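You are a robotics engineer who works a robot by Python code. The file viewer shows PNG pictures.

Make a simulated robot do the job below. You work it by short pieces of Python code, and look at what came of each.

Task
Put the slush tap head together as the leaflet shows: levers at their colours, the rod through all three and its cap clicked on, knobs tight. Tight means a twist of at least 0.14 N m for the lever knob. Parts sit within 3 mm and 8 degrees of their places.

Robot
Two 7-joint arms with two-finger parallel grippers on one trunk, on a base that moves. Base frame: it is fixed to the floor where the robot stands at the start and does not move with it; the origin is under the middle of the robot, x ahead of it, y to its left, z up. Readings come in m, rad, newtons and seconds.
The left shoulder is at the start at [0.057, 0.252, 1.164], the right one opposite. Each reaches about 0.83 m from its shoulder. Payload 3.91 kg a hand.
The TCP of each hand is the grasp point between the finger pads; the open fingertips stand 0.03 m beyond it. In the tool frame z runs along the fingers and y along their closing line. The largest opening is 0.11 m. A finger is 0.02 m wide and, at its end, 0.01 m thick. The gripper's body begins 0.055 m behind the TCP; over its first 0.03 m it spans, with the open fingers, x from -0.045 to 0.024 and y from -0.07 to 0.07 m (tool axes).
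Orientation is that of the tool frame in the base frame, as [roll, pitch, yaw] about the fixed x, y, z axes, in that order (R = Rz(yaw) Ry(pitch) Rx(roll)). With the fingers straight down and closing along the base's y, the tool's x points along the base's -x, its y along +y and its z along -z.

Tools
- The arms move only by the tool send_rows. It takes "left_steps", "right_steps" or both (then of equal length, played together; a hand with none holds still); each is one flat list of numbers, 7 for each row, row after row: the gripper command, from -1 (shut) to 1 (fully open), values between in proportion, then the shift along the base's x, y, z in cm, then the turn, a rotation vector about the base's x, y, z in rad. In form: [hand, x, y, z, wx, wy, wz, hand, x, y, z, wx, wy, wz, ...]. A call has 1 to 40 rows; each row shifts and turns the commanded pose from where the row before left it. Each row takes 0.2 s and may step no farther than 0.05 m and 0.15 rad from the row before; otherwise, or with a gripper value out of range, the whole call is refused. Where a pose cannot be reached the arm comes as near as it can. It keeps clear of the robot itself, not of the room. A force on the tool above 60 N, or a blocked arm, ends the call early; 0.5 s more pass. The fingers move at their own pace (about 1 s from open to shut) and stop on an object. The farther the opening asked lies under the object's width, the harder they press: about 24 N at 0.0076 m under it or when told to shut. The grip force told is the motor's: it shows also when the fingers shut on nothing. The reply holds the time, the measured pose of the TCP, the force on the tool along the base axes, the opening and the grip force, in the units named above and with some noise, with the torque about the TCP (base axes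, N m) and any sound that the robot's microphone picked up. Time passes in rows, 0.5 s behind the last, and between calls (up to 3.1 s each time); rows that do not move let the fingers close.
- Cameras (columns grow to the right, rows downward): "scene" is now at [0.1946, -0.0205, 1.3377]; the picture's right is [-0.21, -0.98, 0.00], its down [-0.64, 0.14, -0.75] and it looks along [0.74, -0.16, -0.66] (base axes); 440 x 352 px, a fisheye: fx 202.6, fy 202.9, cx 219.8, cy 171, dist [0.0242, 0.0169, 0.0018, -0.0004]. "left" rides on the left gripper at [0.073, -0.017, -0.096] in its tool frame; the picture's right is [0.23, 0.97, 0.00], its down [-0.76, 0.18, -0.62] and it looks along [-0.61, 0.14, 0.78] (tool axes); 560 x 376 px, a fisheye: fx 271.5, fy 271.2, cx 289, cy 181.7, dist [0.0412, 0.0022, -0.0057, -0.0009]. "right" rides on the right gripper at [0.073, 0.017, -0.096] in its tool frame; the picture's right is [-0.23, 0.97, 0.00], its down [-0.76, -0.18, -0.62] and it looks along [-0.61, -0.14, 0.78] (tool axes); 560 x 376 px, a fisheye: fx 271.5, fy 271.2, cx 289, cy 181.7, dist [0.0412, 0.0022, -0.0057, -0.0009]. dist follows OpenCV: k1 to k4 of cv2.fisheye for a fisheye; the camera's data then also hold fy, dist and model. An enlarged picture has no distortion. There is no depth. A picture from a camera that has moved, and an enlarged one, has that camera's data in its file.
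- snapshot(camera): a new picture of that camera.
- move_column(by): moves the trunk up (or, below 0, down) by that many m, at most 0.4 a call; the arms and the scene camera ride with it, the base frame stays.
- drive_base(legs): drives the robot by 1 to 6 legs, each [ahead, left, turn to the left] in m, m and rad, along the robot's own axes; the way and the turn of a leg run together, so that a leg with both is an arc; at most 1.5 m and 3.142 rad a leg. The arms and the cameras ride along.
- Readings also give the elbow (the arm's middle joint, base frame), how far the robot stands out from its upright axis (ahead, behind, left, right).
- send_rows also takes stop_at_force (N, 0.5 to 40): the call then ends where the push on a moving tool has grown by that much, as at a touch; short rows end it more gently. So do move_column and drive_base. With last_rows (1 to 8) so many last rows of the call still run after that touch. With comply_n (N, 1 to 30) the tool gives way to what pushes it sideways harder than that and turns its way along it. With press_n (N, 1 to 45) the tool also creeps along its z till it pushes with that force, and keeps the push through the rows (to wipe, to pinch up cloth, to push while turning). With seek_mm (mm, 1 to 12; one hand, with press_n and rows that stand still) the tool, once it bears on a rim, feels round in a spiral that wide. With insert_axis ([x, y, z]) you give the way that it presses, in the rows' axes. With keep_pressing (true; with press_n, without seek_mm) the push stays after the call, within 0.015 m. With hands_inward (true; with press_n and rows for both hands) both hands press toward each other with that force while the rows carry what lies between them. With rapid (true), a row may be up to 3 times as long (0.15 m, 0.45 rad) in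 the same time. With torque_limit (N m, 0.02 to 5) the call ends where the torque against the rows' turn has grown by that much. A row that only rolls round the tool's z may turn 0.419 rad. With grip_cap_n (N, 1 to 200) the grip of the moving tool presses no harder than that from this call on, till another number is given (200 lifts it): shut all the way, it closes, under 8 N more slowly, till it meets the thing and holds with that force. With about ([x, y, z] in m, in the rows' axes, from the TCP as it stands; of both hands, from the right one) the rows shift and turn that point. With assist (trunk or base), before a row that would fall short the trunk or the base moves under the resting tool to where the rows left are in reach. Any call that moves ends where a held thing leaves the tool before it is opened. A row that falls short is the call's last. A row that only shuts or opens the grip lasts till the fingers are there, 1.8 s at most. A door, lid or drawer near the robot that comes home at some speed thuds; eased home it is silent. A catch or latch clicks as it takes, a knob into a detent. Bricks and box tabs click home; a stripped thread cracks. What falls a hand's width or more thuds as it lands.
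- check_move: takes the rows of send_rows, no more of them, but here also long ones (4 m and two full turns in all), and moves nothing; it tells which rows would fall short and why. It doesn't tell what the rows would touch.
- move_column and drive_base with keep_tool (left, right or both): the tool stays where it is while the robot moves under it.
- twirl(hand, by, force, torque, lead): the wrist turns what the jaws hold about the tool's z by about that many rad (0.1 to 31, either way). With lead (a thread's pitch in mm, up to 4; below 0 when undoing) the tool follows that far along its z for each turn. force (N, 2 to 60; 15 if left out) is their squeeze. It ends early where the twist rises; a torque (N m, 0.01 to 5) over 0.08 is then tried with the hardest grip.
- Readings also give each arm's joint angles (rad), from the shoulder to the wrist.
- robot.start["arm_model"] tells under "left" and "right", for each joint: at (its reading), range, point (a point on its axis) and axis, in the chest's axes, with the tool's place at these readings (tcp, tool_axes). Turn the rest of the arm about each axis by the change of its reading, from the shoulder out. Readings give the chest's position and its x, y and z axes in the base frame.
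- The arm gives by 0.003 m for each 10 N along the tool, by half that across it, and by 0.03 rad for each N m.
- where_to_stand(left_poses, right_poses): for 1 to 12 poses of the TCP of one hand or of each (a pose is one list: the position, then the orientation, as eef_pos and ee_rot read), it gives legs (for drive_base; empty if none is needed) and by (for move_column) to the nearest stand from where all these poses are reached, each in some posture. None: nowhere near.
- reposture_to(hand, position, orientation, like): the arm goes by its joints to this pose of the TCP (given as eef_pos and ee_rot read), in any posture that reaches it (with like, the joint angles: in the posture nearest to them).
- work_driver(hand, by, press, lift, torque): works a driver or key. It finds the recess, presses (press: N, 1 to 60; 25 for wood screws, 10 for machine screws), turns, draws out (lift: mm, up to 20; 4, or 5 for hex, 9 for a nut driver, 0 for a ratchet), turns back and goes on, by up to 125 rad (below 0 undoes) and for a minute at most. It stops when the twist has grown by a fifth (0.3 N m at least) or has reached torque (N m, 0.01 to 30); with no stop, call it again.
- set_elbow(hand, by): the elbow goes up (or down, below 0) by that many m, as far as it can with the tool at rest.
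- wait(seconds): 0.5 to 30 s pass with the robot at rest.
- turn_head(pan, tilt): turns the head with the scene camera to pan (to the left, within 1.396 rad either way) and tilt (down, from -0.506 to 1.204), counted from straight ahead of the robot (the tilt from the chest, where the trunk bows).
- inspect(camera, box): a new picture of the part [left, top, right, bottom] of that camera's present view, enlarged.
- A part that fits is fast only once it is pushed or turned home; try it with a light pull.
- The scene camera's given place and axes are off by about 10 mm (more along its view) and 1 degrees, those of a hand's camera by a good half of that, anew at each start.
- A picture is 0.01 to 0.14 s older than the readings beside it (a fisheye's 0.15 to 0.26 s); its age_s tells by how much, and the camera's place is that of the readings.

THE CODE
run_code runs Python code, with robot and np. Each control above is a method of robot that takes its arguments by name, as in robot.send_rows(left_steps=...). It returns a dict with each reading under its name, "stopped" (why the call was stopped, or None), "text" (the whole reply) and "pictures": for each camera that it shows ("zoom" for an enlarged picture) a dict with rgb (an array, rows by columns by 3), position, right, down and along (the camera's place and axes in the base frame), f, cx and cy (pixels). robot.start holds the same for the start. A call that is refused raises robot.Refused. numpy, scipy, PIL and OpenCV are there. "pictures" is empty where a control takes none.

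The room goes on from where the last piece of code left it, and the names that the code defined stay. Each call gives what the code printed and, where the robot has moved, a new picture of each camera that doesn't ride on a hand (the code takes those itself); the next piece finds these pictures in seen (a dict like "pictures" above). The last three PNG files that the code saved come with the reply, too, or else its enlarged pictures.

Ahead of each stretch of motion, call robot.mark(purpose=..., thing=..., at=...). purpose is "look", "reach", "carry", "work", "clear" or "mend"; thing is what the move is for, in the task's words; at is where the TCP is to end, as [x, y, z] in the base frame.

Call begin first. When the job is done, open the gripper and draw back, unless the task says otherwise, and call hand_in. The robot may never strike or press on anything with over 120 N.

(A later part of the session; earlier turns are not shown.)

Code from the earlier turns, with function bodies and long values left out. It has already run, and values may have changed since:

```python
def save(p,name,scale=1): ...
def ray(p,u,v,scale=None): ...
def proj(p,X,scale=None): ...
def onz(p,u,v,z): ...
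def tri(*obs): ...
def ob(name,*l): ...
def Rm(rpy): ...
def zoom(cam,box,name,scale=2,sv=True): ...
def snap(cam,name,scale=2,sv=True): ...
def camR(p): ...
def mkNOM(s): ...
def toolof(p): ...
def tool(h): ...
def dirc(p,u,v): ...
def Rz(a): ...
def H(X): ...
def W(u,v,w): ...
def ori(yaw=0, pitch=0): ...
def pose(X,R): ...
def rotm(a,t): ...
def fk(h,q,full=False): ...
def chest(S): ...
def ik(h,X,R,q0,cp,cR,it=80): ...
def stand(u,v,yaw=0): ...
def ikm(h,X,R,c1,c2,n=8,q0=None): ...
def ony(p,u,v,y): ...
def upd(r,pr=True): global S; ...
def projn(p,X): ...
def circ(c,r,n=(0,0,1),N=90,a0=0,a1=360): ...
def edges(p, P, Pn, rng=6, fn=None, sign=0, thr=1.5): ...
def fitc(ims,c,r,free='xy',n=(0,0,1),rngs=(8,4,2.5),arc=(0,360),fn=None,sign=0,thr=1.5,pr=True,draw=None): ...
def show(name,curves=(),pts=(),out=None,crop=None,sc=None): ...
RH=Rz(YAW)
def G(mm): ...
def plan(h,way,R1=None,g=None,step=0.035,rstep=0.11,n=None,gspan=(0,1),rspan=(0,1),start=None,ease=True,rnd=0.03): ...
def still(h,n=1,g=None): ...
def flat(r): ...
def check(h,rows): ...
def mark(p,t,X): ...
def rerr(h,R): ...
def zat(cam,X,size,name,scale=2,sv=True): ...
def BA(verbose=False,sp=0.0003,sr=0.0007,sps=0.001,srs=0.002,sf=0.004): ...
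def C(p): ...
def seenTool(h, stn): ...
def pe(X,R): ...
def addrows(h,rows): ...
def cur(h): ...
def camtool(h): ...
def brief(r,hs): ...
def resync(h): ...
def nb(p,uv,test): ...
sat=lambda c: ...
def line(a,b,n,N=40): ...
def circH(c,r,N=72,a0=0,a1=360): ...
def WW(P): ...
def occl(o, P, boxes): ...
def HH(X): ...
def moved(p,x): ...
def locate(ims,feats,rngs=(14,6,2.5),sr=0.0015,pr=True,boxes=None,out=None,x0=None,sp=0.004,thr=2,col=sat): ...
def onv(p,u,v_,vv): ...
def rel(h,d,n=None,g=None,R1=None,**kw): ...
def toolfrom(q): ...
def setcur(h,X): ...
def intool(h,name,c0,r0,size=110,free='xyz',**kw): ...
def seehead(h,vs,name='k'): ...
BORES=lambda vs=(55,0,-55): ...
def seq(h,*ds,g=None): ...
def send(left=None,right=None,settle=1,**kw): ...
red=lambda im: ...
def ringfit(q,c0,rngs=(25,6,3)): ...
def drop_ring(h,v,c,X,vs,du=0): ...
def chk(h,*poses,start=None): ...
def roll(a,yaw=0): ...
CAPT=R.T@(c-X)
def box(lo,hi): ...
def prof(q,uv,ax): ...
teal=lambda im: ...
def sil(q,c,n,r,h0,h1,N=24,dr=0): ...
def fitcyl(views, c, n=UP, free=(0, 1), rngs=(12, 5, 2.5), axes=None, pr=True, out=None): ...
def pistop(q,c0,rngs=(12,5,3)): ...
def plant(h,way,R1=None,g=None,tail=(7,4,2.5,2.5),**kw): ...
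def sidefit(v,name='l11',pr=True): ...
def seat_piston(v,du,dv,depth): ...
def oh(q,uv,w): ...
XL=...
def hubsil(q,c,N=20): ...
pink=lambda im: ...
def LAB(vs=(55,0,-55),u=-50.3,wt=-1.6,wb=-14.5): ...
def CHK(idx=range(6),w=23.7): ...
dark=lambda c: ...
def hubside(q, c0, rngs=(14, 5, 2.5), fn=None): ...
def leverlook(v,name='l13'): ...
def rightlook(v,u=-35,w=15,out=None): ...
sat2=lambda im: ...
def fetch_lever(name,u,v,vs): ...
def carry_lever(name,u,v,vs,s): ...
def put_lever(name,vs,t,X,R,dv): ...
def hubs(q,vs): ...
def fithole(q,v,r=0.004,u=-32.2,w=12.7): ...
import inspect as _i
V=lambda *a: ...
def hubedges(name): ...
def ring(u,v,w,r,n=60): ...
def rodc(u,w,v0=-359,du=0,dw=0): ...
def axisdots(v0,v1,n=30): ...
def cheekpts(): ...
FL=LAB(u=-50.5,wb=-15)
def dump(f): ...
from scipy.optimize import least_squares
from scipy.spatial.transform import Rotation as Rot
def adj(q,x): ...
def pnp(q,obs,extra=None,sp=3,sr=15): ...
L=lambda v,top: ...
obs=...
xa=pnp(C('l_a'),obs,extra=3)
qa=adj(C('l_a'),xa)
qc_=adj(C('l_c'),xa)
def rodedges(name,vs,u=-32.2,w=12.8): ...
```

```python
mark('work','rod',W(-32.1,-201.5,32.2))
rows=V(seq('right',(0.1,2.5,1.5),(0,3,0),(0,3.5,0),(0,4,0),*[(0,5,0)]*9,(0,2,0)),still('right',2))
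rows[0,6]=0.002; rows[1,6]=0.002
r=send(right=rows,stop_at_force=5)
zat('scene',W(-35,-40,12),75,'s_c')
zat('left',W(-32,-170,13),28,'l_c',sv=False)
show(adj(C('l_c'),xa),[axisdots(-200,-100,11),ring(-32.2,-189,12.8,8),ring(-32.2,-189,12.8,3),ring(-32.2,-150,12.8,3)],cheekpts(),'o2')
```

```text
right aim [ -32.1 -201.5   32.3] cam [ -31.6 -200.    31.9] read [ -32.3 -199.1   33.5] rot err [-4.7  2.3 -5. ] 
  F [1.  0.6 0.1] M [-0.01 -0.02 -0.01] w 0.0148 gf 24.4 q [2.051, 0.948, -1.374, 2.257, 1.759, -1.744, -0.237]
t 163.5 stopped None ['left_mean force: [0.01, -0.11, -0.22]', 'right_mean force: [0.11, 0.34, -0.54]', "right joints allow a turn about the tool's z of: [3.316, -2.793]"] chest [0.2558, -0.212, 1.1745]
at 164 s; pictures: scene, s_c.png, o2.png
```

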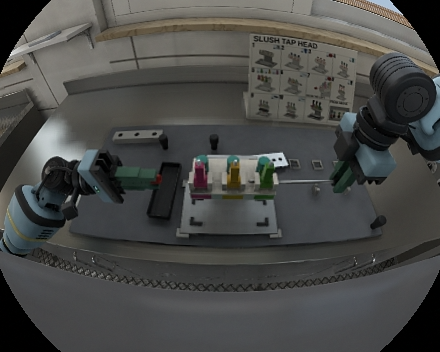

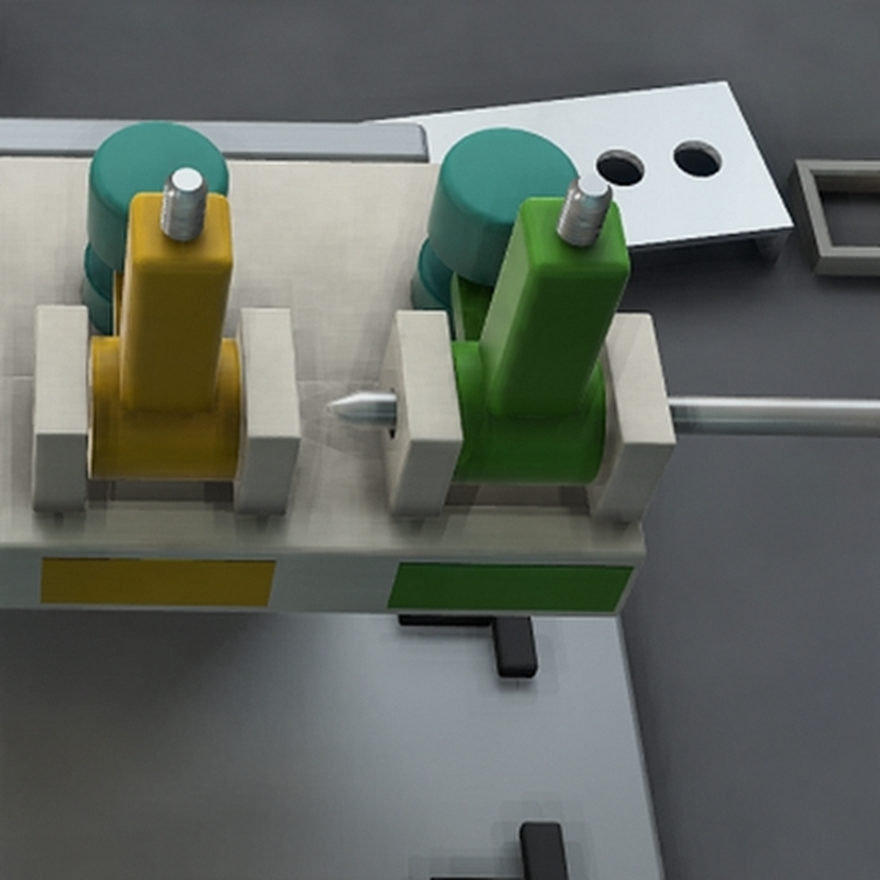

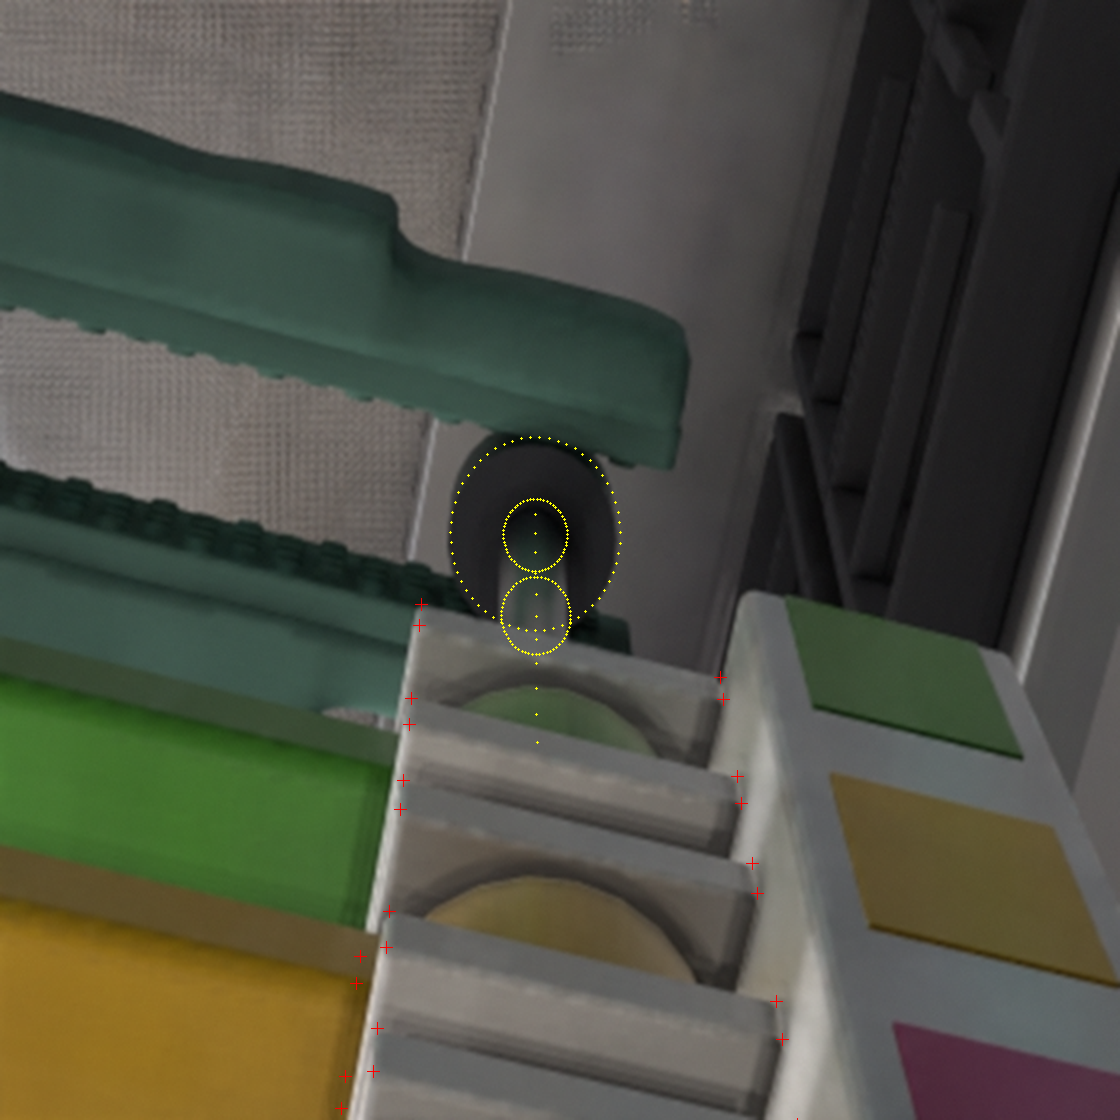

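```python
zat('scene',W(-35,-45,12),35,'s_a',sv=False)
zat('scene',W(-32,-150,13),50,'s_b',sv=False)
rodedges('s_b',[-110,-130,-150,-170])
show(C('s_a'),[ring(-32.2,-35.4,12.8,3.75),ring(-32.2,-31,12.8,3),axisdots(-90,-10,17)],cheekpts(),'o2')
show(C('s_b'),[axisdots(-190,-90,21),ring(-32.2,-189,12.8,8),ring(-32.2,-189,12.8,3),ring(-32.2,-110,12.8,3)],[],'o1')
```

```text
normal [0.8277 0.5612] [(-110, np.float64(-2.25), np.float64(3.45), np.float64(0.6)), (-130, np.float64(-2.3), np.float64(2.2), np.float64(-0.05)), (-150, np.float64(-2.35), np.float64(3.25), np.float64(0.45)), (-170, np.float64(-2.4), np.float64(2.1), np.float64(-0.15))]
at 164 s; pictures: o2.png, o1.png
```

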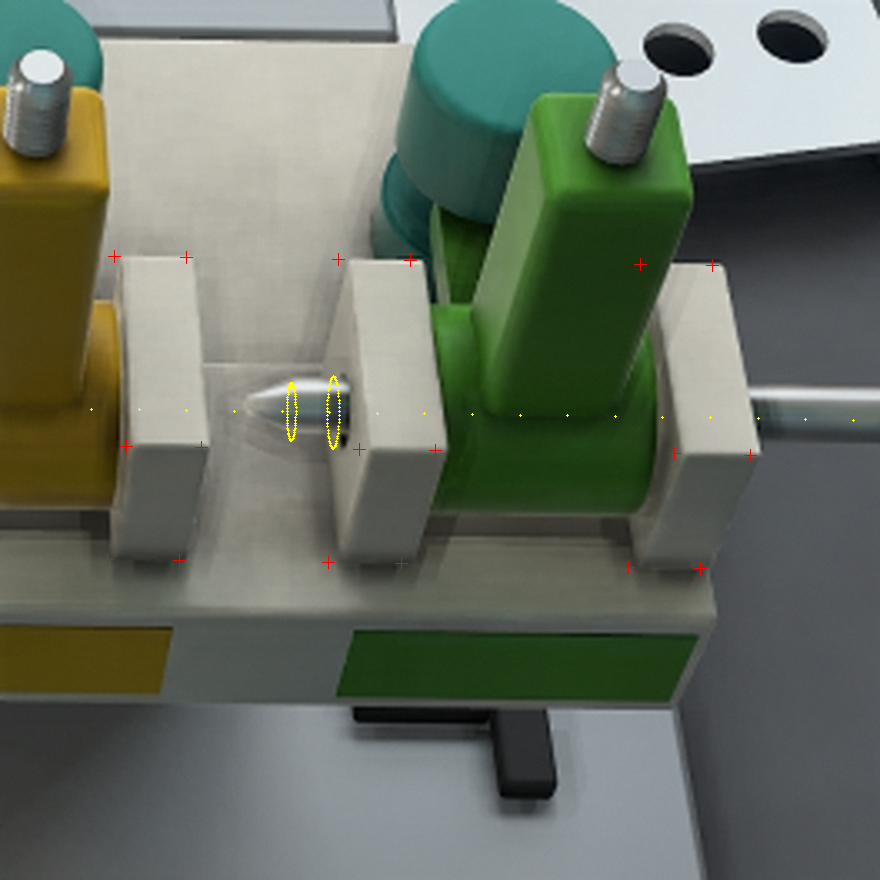

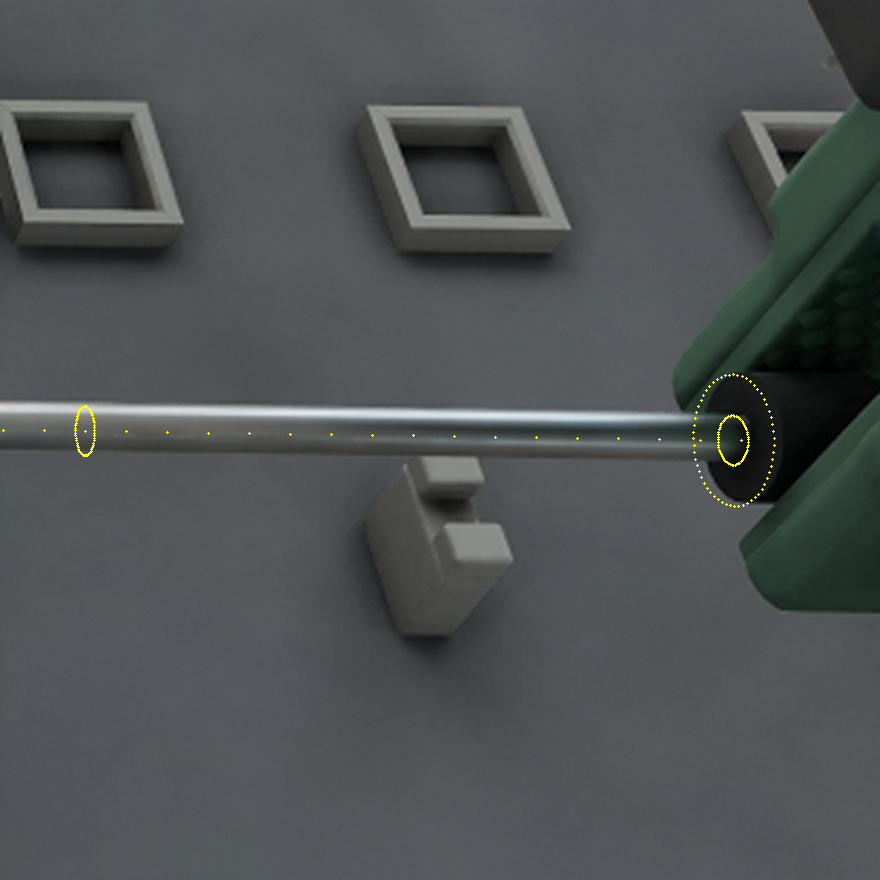

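```python
mark('work','rod',W(-32.5,-85.5,32.2))
rows=V(seq('right',(-0.2,2.5,0),(-0.2,4,0),*[(0,5,0)]*19,(0,4,0),(0,3,0),(0,2,0),*[(0,1.2,0)]*6))
print(rows[:,1:4].sum(0)@RH*10)
r=send(right=rows,stop_at_force=5)
zat('scene',W(-35,0,12),110,'s_c')
zat('left',W(-32,80,12.8),45,'l_b')
```

```text
[ -0.4 117.7   0. ]
right aim [-32.5 -83.8  32.3] cam [-33.2 -85.7  33.4] read [-31.3 -85.5  33.9] rot err [-0.6  3.1 -0.7] 
  F [-0.3 -2.3 -0.1] M [-0.07  0.01  0.  ] w 0.0148 gf 23.8 q [2.082, 0.579, -1.408, 2.147, 1.754, -1.709, 0.016]
t 170.1 stopped stopped in row 30 (right hand): the force on the tool changed by as much as was asked; the commanded pose now lies on the row's line, as far along as the tool got ["right joints allow a turn about the tool's z of: [2.967, -2.967]", "stopped in row 30 (right hand): the force on the tool changed by as much as was asked; the commanded pose now lies on the row's line, as far along as the tool got"] chest [0.2571, -0.2139, 1.1718]
at 170 s; pictures: scene, s_c.png, l_b.png
```

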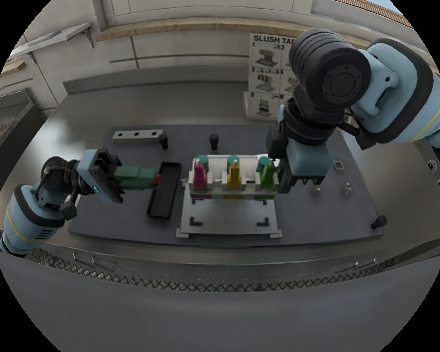

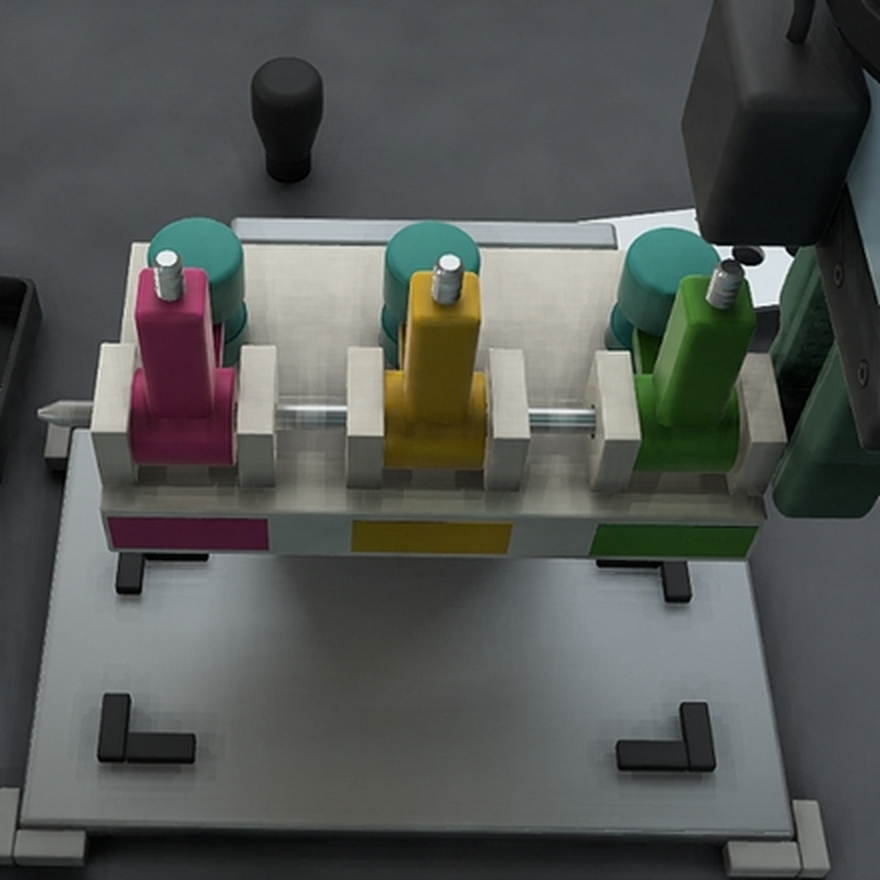

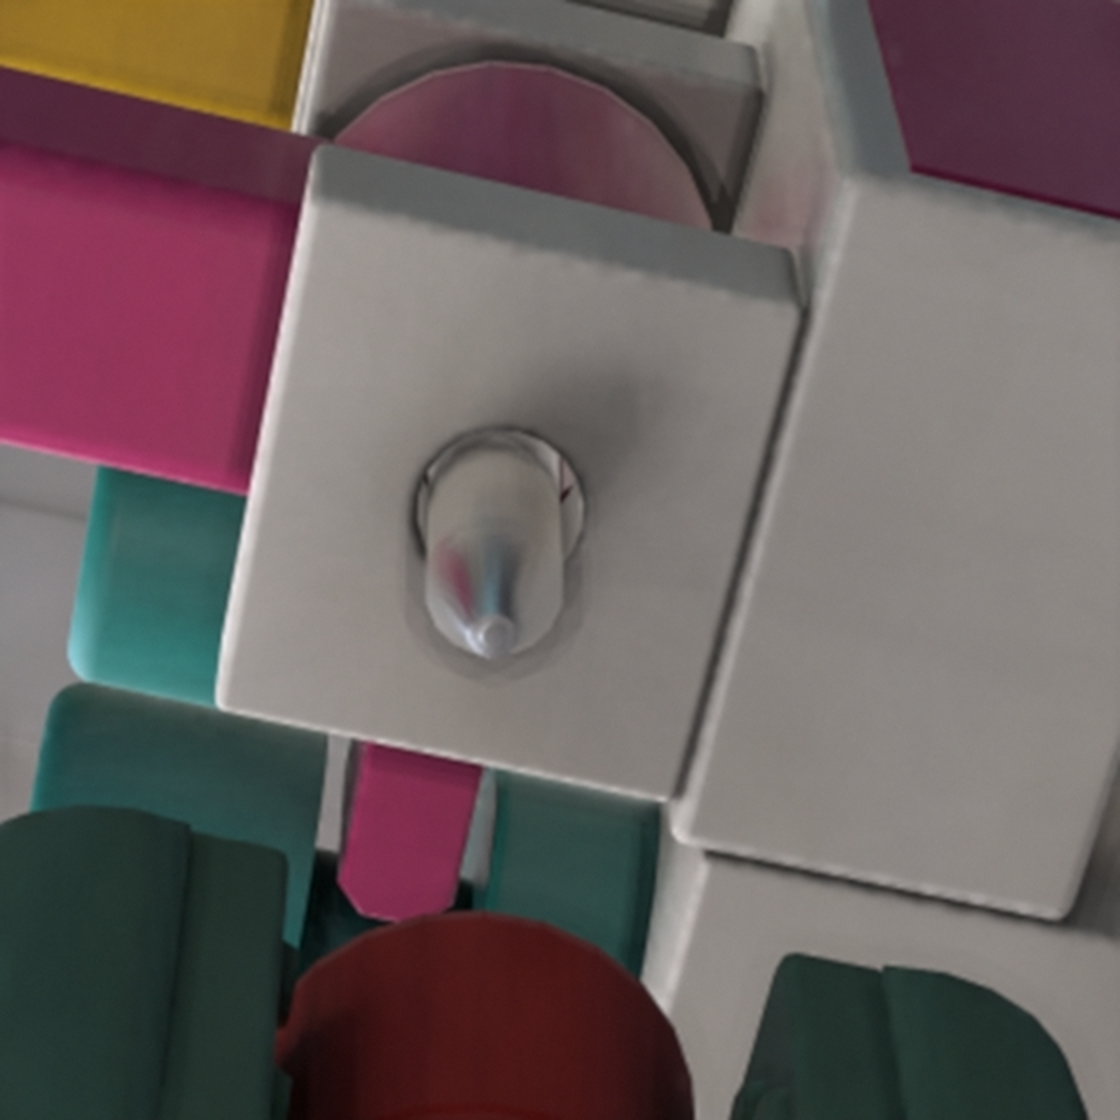

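```python
zat('right',W(-32,-78,15),50,'r_rod5')
zat('left',W(-32,110,12.8),70,'l_e',sv=False)
zat('scene',W(-32,105,12.8),45,'s_d',sv=False)
qe=adj(C('l_e'),xa)
X,R=camtool('left'); 
print('tool cam',H(X), RH.T@R)
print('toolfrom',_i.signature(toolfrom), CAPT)
try:
    Xl,Rl=toolfrom(qe); print(H(Xl),np.round(RH.T@Rl,4))
except Exception as e: print('E',e)
```

```text
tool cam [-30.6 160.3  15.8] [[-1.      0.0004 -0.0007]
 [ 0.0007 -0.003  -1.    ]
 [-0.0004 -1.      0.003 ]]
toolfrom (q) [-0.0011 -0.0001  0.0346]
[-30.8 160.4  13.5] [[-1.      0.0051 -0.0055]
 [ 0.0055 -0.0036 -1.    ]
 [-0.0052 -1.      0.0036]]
at 170 s; pictures: r_rod5.png
```

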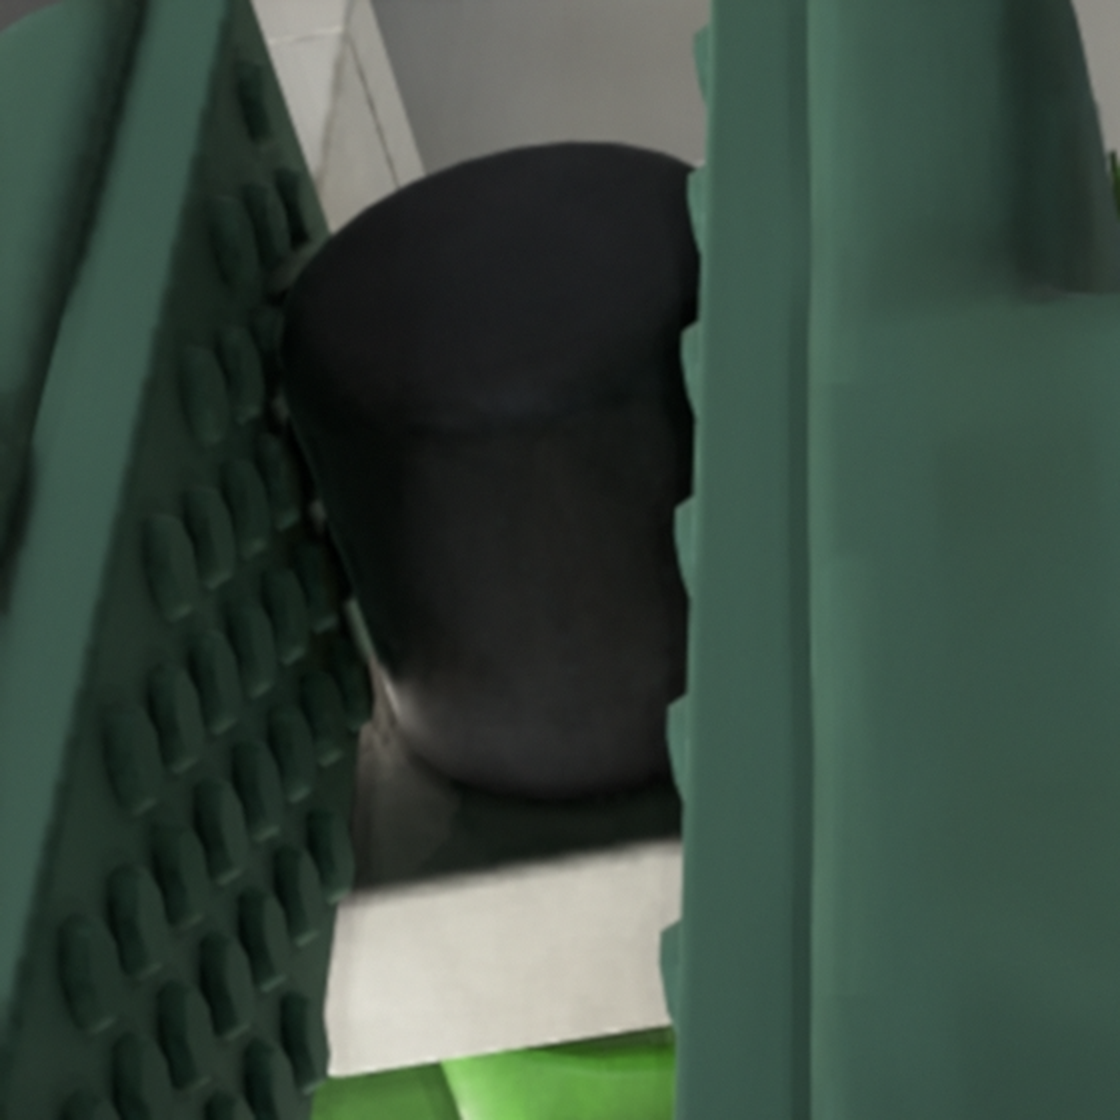

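```python
cp=H(Xl+Rl@CAPT); print(cp)
def capc(u,v,w): return [ring(u,v,w,8),ring(u,v+17,w,8)]
rodt=lambda u,w:[ring(u,74.6,w,3),ring(u,82,w,3),ring(u,87.6,w,0.8,12),ring(-32.2,74.6,12.8,3.75)]
show(qe,capc(*cp)+rodt(-32.2,13.1),cheekpts()[:6],'o1')
show(C('s_d'),capc(*cp)+rodt(-32.2,13.1),cheekpts()[:6],'o2')
```

```text
[-29.9 125.8  13.7]
at 170 s; pictures: o1.png, o2.png
```

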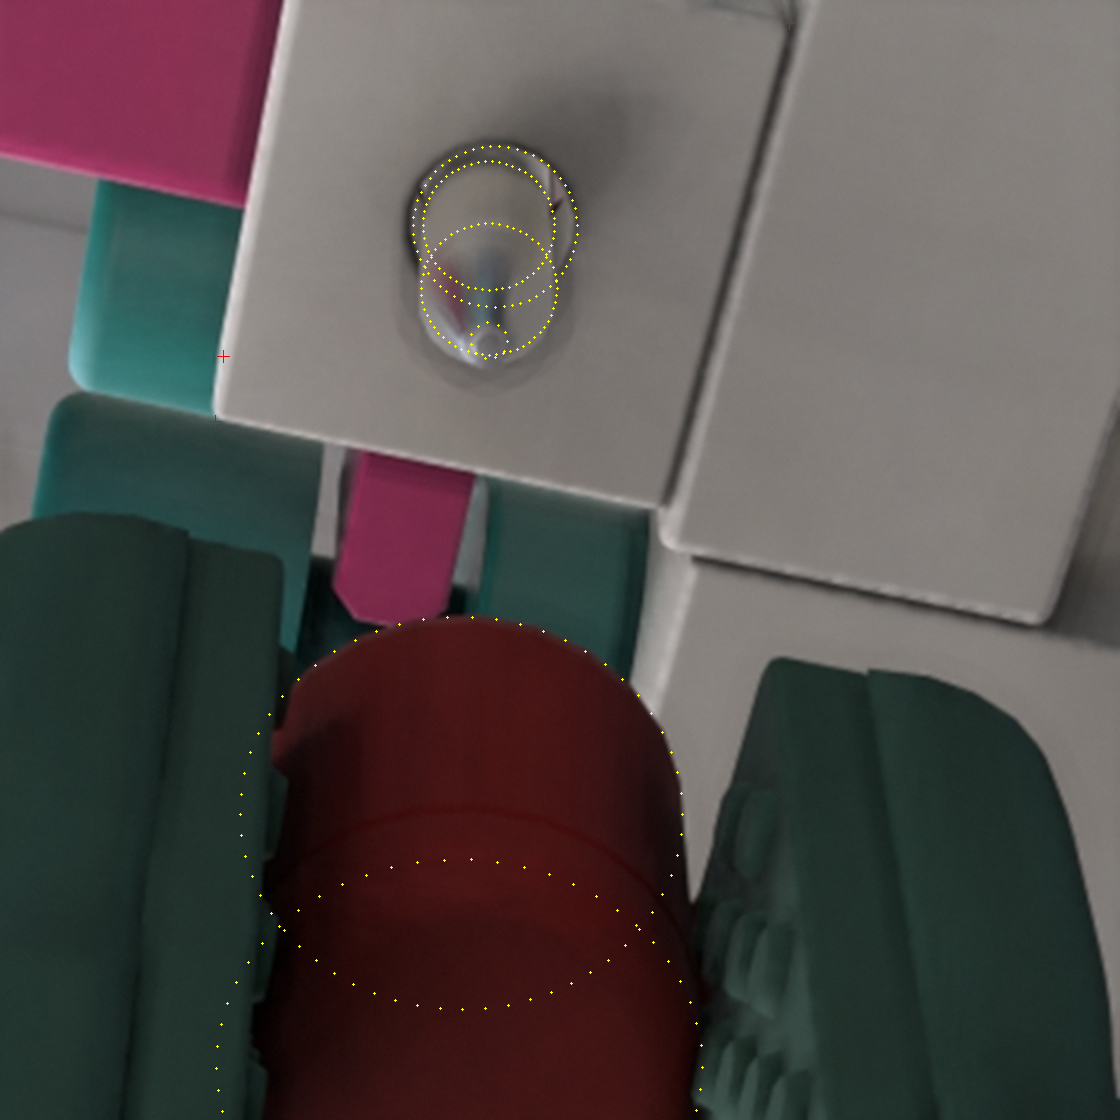

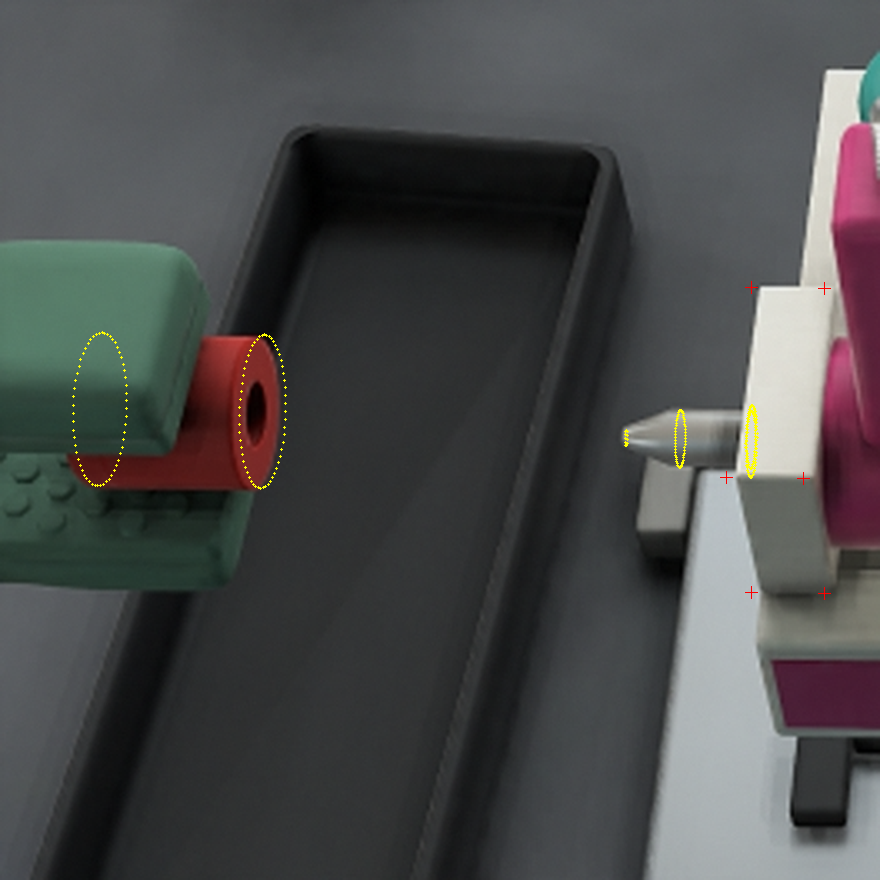

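```python
mark('carry','cap',cur('left')[0]+RH@np.array([-2.1,-35,-0.55])/1000)
rows=V(seq('left',(-0.5,-4,-0.1),(-0.9,-9,-0.25),(-0.6,-9,-0.2),(-0.1,-6,0),(0,-4,0),(0,-3,0)),still('left',2))
r=send(left=rows)
zat('left',W(-32,84,12.8),55,'l_e')
zat('scene',W(-32,88,12.8),35,'s_d')
```

```text
left aim [-34.1 125.   12.2] cam [-32.2 126.6  15.9] read [-32.1 125.8  16.8] rot err [-3.  -0.  -3.1] 
  F [ 1.2  0.4 -0.7] M [ 0.01 -0.01  0.  ] w 0.0148 gf 24.0 q [0.735, 0.857, -0.483, 2.192, -0.918, 0.817, -2.7]
t 172.0 stopped None ['left_mean force: [0.24, 0.1, 0.35]', 'right_mean force: [0.35, -2.71, 0.4]', "left joints allow a turn about the tool's z of: [0.524, -6.283]"] chest [0.2571, -0.2141, 1.1718]
at 172 s; pictures: scene, l_e.png, s_d.png
```

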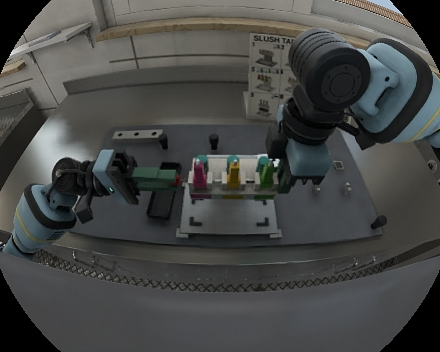

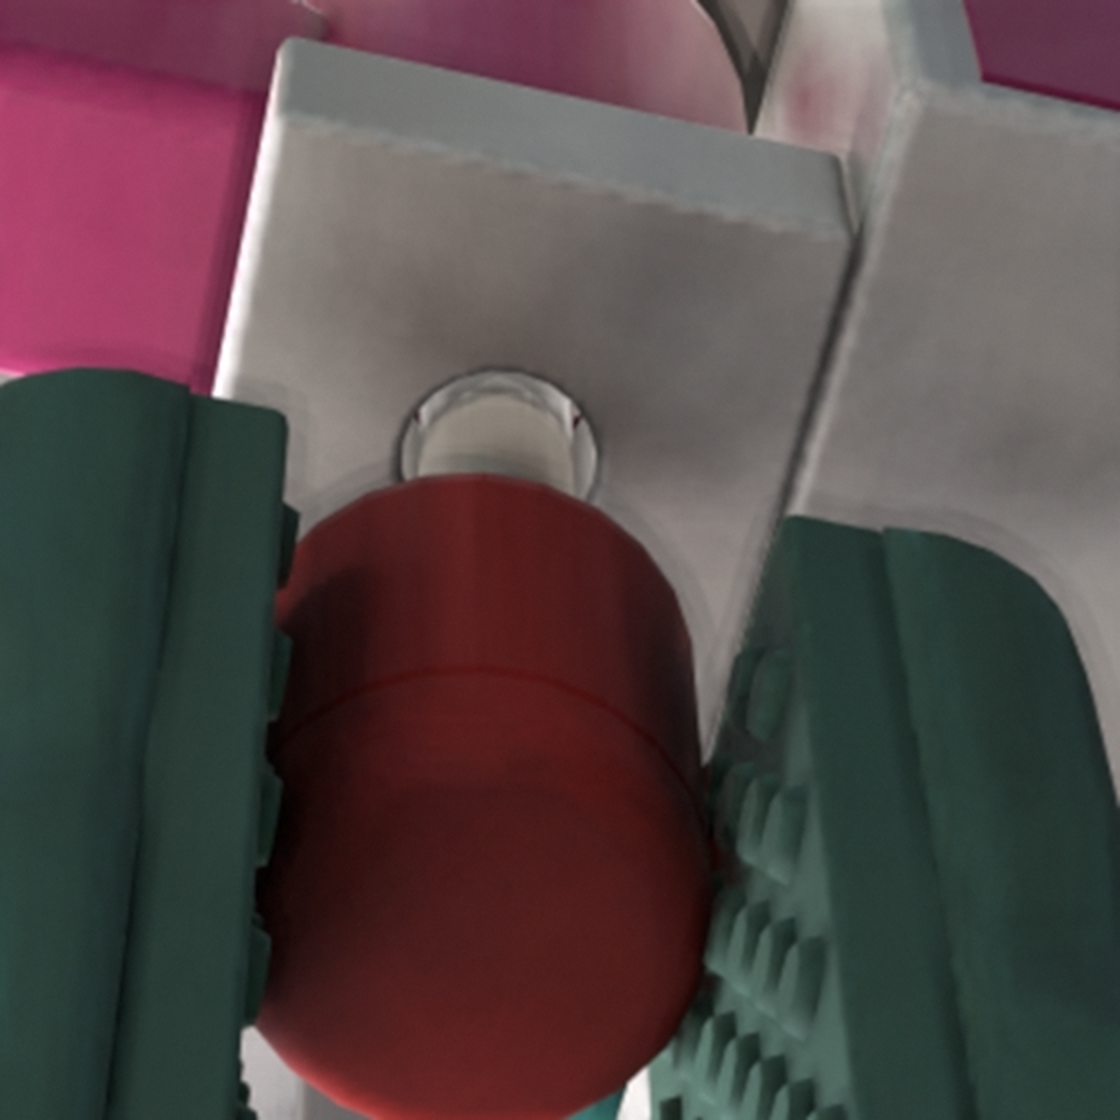

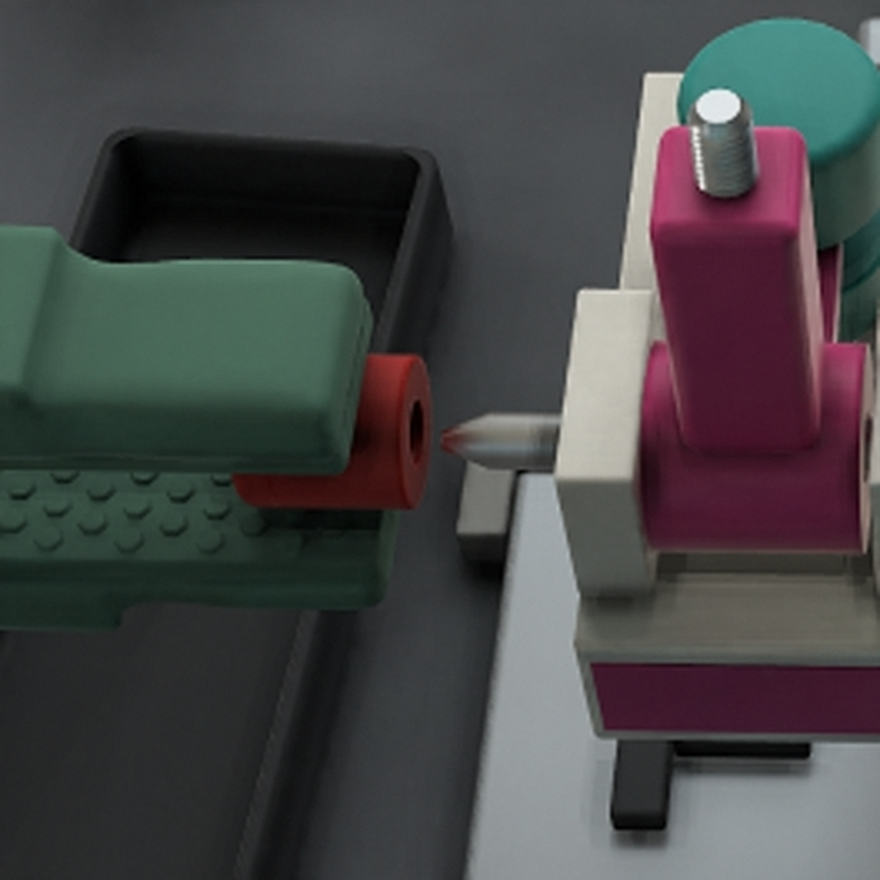

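```python
mark('work','cap',cur('left')[0]+RH@np.array([-0.9,-17,-0.5])/1000)
rows=seq('left',(-0.6,-1.5,-0.4),(-0.3,-2,-0.15),(0,-2.5,0),(0,-2.5,0),(0,-2,0),(0,-1.5,0),*[(0,-1.2,0)]*5)
r=send(left=rows,stop_at_force=5)
print(r['text'][-700:])
zat('scene',W(-32,80,12.8),35,'s_d')
```

```text
left aim [-35.  107.   11.7] cam [-34.1 112.1  15.6] read [-34.1 110.3  15.8] rot err [-1.9 -1.5 -2.1] 
  F [-0.6  0.7  0.2] M [ 0.    0.01 -0.01] w 0.0148 gf 24.1 q [0.763, 0.829, -0.529, 2.201, -0.969, 0.787, -2.665]
t 174.9 stopped stopped in row 12 (left hand): the force on the tool changed by as much as was asked; the commanded pose now lies on the row's line, as far along as the tool got ["left joints allow a turn about the tool's z of: [0.524, -6.283]", "stopped in row 12 (left hand): the force on the tool changed by as much as was asked; the commanded pose now lies on the row's line, as far along as the tool got"] chest [0.2571, -0.2138, 1.1718]
: [-0.01, -0.03, 0.01]
right_grip_width: 0.0148
right_finger_force: 23.4
right_joint angles: [2.082, 0.581, -1.407, 2.147, 1.754, -1.707, 0.014]
right_elbow: [0.607, -0.5877, 1.1958]
left joints allow a turn about the tool's z of: [0.524, -6.283]
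trunk travel left (down, up): [-0.425, 0.089]
robot x, y, heading: [0.218, -0.2152, 0.103]
stands out: [0.434, 0.28, 0.566, 0.476]
chest position: [0.2571, -0.2138, 1.1718]
chest axes: [[0.9083, 0.0947, -0.4074], [-0.1037, 0.9946, 0.0], [0.4052, 0.0422, 0.9133]]
head pan, tilt: [0.0, 0.918]
stopped in row 12 (left hand): the force on the tool changed by as much as was asked; the commanded pose now lies on the row's line, as far along as the tool got
at 175 s; pictures: scene, s_d.png
```

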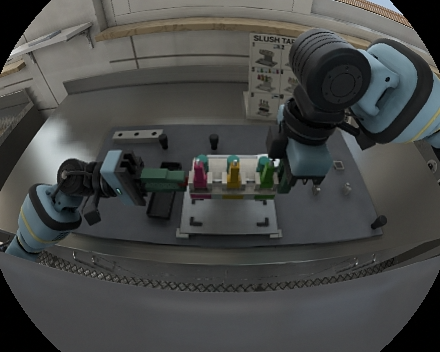

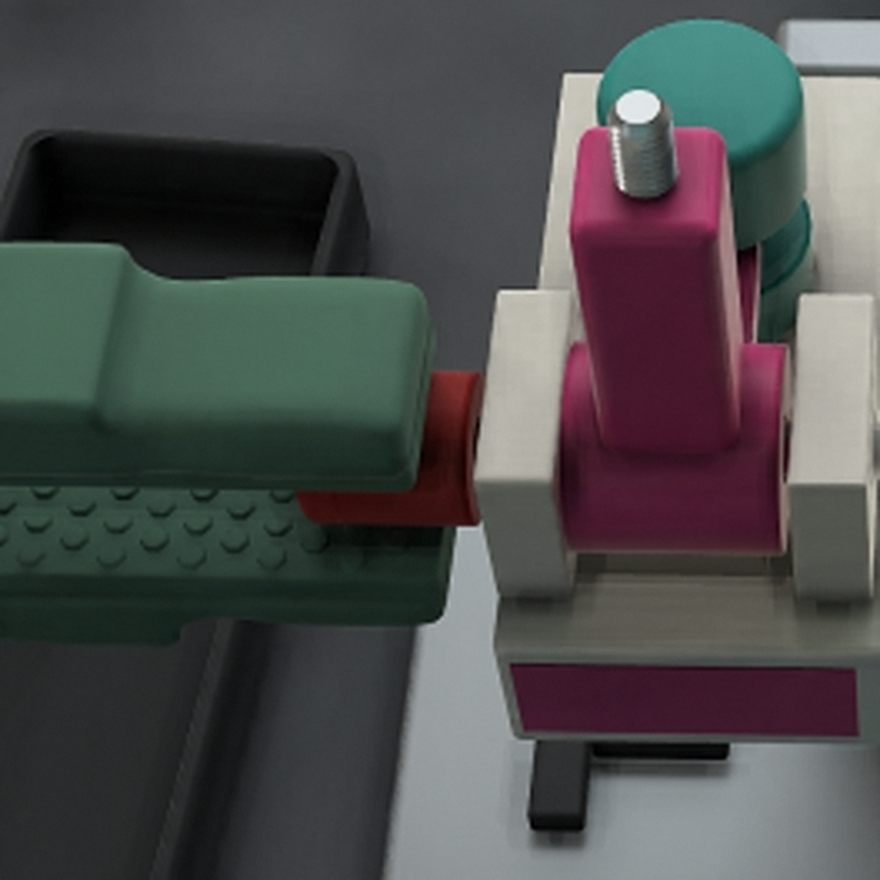

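```python
print(r['text'])
print([k for k in r.keys()])
```

```text
time_s: 174.9
left_eef_pos: [0.5795, -0.0876, 1.0356]
left_ee_rot: [-1.569, 0.0, -3.043]
left_contact_force: [-0.7, 0.6, 0.2]
left_moment: [0.0, 0.01, -0.01]
left_grip_width: 0.0148
left_finger_force: 24.1
left_joint angles: [0.763, 0.829, -0.529, 2.201, -0.969, 0.787, -2.665]
left_elbow: [0.3276, 0.2874, 0.948]
right_eef_pos: [0.6017, -0.2823, 1.0536]
right_ee_rot: [3.14, 0.001, -1.468]
right_contact_force: [0.3, -0.1, -0.4]
right_moment: [-0.01, -0.03, 0.01]
right_grip_width: 0.0148
right_finger_force: 23.4
right_joint angles: [2.082, 0.581, -1.407, 2.147, 1.754, -1.707, 0.014]
right_elbow: [0.607, -0.5877, 1.1958]
left joints allow a turn about the tool's z of: [0.524, -6.283]
trunk travel left (down, up): [-0.425, 0.089]
robot x, y, heading: [0.218, -0.2152, 0.103]
stands out: [0.434, 0.28, 0.566, 0.476]
chest position: [0.2571, -0.2138, 1.1718]
chest axes: [[0.9083, 0.0947, -0.4074], [-0.1037, 0.9946, 0.0], [0.4052, 0.0422, 0.9133]]
head pan, tilt: [0.0, 0.918]
stopped in row 12 (left hand): the force on the tool changed by as much as was asked; the commanded pose now lies on the row's line, as far along as the tool got
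['stopped', 'text', 'time_s', 'left_eef_pos', 'left_ee_rot', 'left_contact_force', 'left_moment', 'left_grip_width', 'left_finger_force', 'left_joint angles', 'left_elbow', 'right_eef_pos', 'right_ee_rot', 'right_contact_force', 'right_moment', 'right_grip_width', 'right_finger_force', 'right_joint angles', 'right_elbow', "left joints allow a turn about the tool's z of", 'trunk travel left (down, up)', 'robot x, y, heading', 'stands out', 'chest position', 'chest axes', 'head pan, tilt', 'stopped in row 12 (left hand)', 'pictures']
at 175 s; pictures: none, as the robot has not moved
```

```python
mark('work','cap',cur('left')[0]+RH@np.array([0,-5.5,0])/1000)
rl=V(seq('left',*[(0,-1.1,0)]*5),still('left',1))
rr=V(seq('right',*[(0,0.45,0)]*5),still('right',1))
r=send(left=rl,right=rr,stop_at_force=22)
print([l for l in r['text'].split('\n') if 'sound' in l.lower() or 'click' in l.lower() or 'micro' in l.lower()])
zat('scene',W(-32,80,12.8),35,'s_d')
```

```text
left aim [-34.1 106.6  15.6] cam [-34.1 109.1  14.3] read [-33.6 110.6  15.4] rot err [-0.6  0.8  0.4] 
  F [ 0.9 10.8 -0.1] M [ 0.03 -0.03  0.02] w 0.0148 gf 24.2 q [0.766, 0.826, -0.534, 2.201, -0.977, 0.782, -2.658]
right aim [-33.2 -83.4  33.4] cam [-32.1 -86.9  32. ] read [-31.2 -86.   33.4] rot err [-8.   2.3  0.1] 
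  F [ -0.8 -10.    0.6] M [-0.1  -0.01  0.02] w 0.0148 gf 23.8 q [2.082, 0.579, -1.41, 2.145, 1.754, -1.714, 0.016]
t 176.4 stopped None ['left_mean force: [-0.77, 10.92, -0.72]', 'right_mean force: [0.79, -10.01, -0.36]', "left joints allow a turn about the tool's z of: [0.524, -6.283]", "right joints allow a turn about the tool's z of: [2.967, -2.967]", 'heard: snap'] chest [0.2571, -0.2136, 1.1718]
[]
at 176 s; pictures: scene, s_d.png
```

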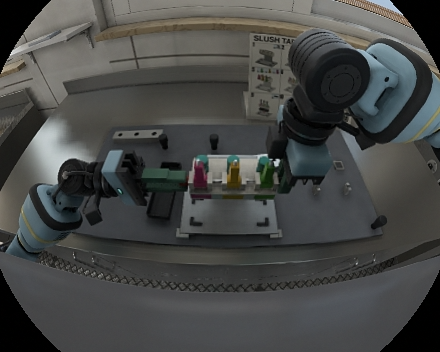

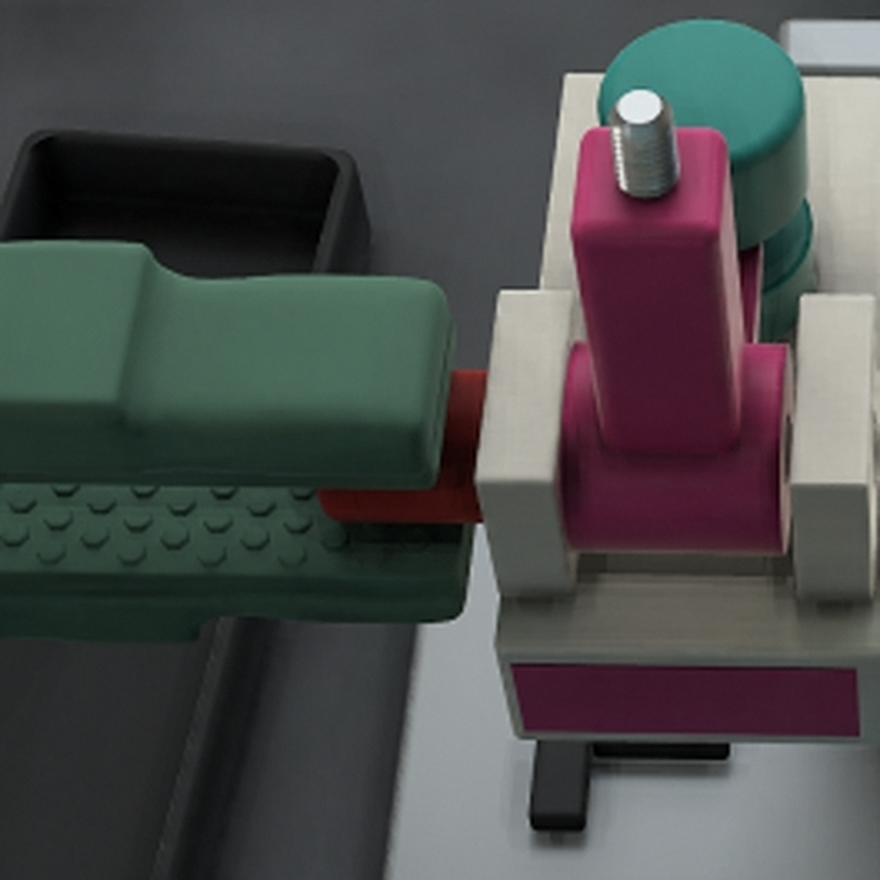

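```python
mark('work','cap',cur('left')[0]+RH@np.array([0,4.6,0])/1000)
rl=V(seq('left',*[(0,1.15,0)]*4),still('left',2))
rr=V(seq('right',*[(0,-0.55,0)]*4),still('right',2))
r=send(left=rl,right=rr)
zat('scene',W(-32,80,12.8),35,'s_d')
```

```text
left aim [-34.1 111.2  15.6] cam [-32.5 109.8  14.7] read [-33.6 109.3  15.4] rot err [-1.6  0.3 -0.3] 
  F [-0.   0.8  0.4] M [0.02 0.04 0.04] w 0.0148 gf 24.1 q [0.764, 0.826, -0.531, 2.199, -0.974, 0.785, -2.662]
right aim [-33.2 -85.6  33.4] cam [-32.4 -85.7  31.9] read [-31.2 -85.6  33.6] rot err [-3.9  2.  -0.9] 
  F [ 0.2 -2.3 -0.7] M [-0.09 -0.01 -0.01] w 0.0148 gf 24.1 q [2.082, 0.579, -1.408, 2.145, 1.754, -1.71, 0.016]
t 177.9 stopped None ['left_mean force: [-0.46, 1.82, 0.27]', 'right_mean force: [-0.18, -2.09, -0.57]', "left joints allow a turn about the tool's z of: [0.524, -6.283]", "right joints allow a turn about the tool's z of: [2.967, -2.967]"] chest [0.2571, -0.2138, 1.1718]
at 178 s; pictures: scene, s_d.png
```

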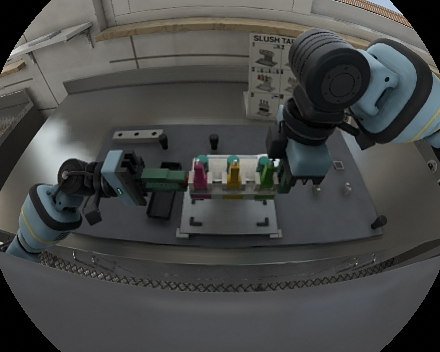

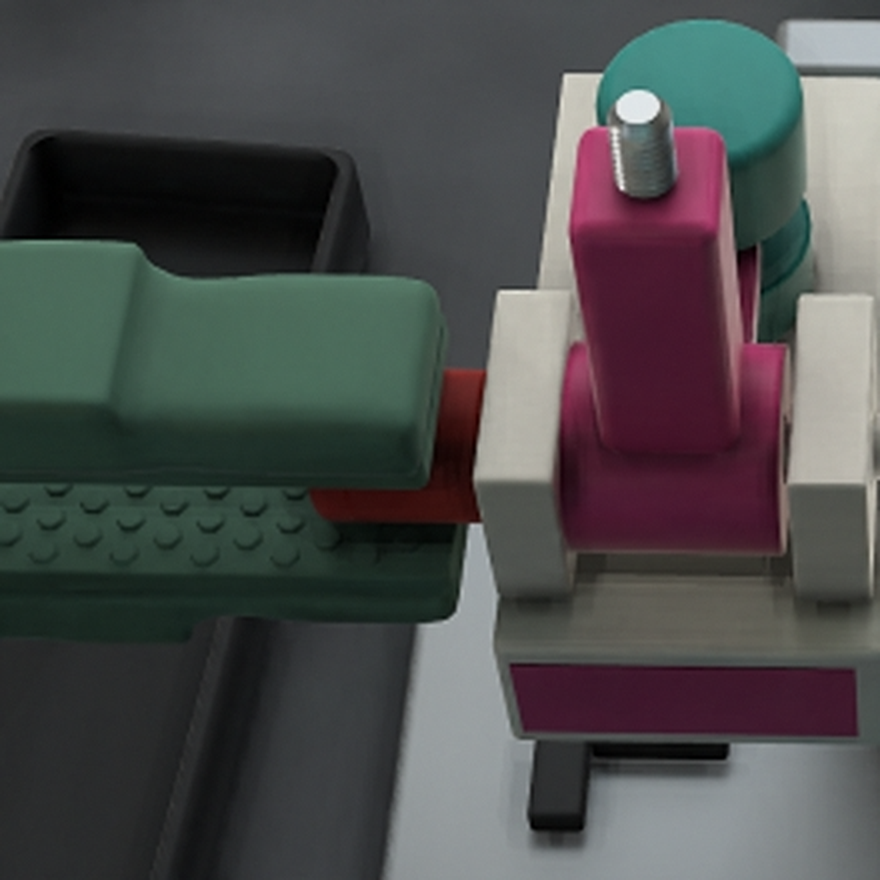

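```python
mark('work','cap',cur('left')[0]+RH@np.array([0,3.0,0])/1000)
rl=V(seq('left',*[(0,1.0,0)]*3),still('left',2))
rr=V(seq('right',*[(0,-0.45,0)]*3),still('right',2))
r=send(left=rl,right=rr)
zat('scene',W(-32,80,12.8),35,'s_d')
```

```text
left aim [-34.1 114.2  15.6] cam [-32.6 112.8  15.5] read [-33.7 113.4  14.4] rot err [-3.8 -0.9 -0.8] 
  F [ 0.9  1.4 -0.2] M [0.01 0.01 0.02] w 0.0148 gf 23.9 q [0.757, 0.831, -0.52, 2.199, -0.963, 0.792, -2.669]
right aim [-33.2 -87.   33.4] cam [-31.8 -85.9  33.4] read [-30.5 -86.3  34. ] rot err [-0.3  1.9  0.8] 
  F [-1.5 -0.2  0.2] M [0.   0.03 0.06] w 0.0148 gf 23.4 q [2.08, 0.583, -1.405, 2.145, 1.756, -1.709, 0.009]
t 179.2 stopped None ['left_mean force: [-0.22, 0.15, -0.28]', 'right_mean force: [-1.16, 0.09, -0.1]', "left joints allow a turn about the tool's z of: [0.524, -6.283]", "right joints allow a turn about the tool's z of: [2.967, -2.967]", 'heard: pop'] chest [0.2569, -0.2137, 1.1718]
at 179 s; pictures: scene, s_d.png
```

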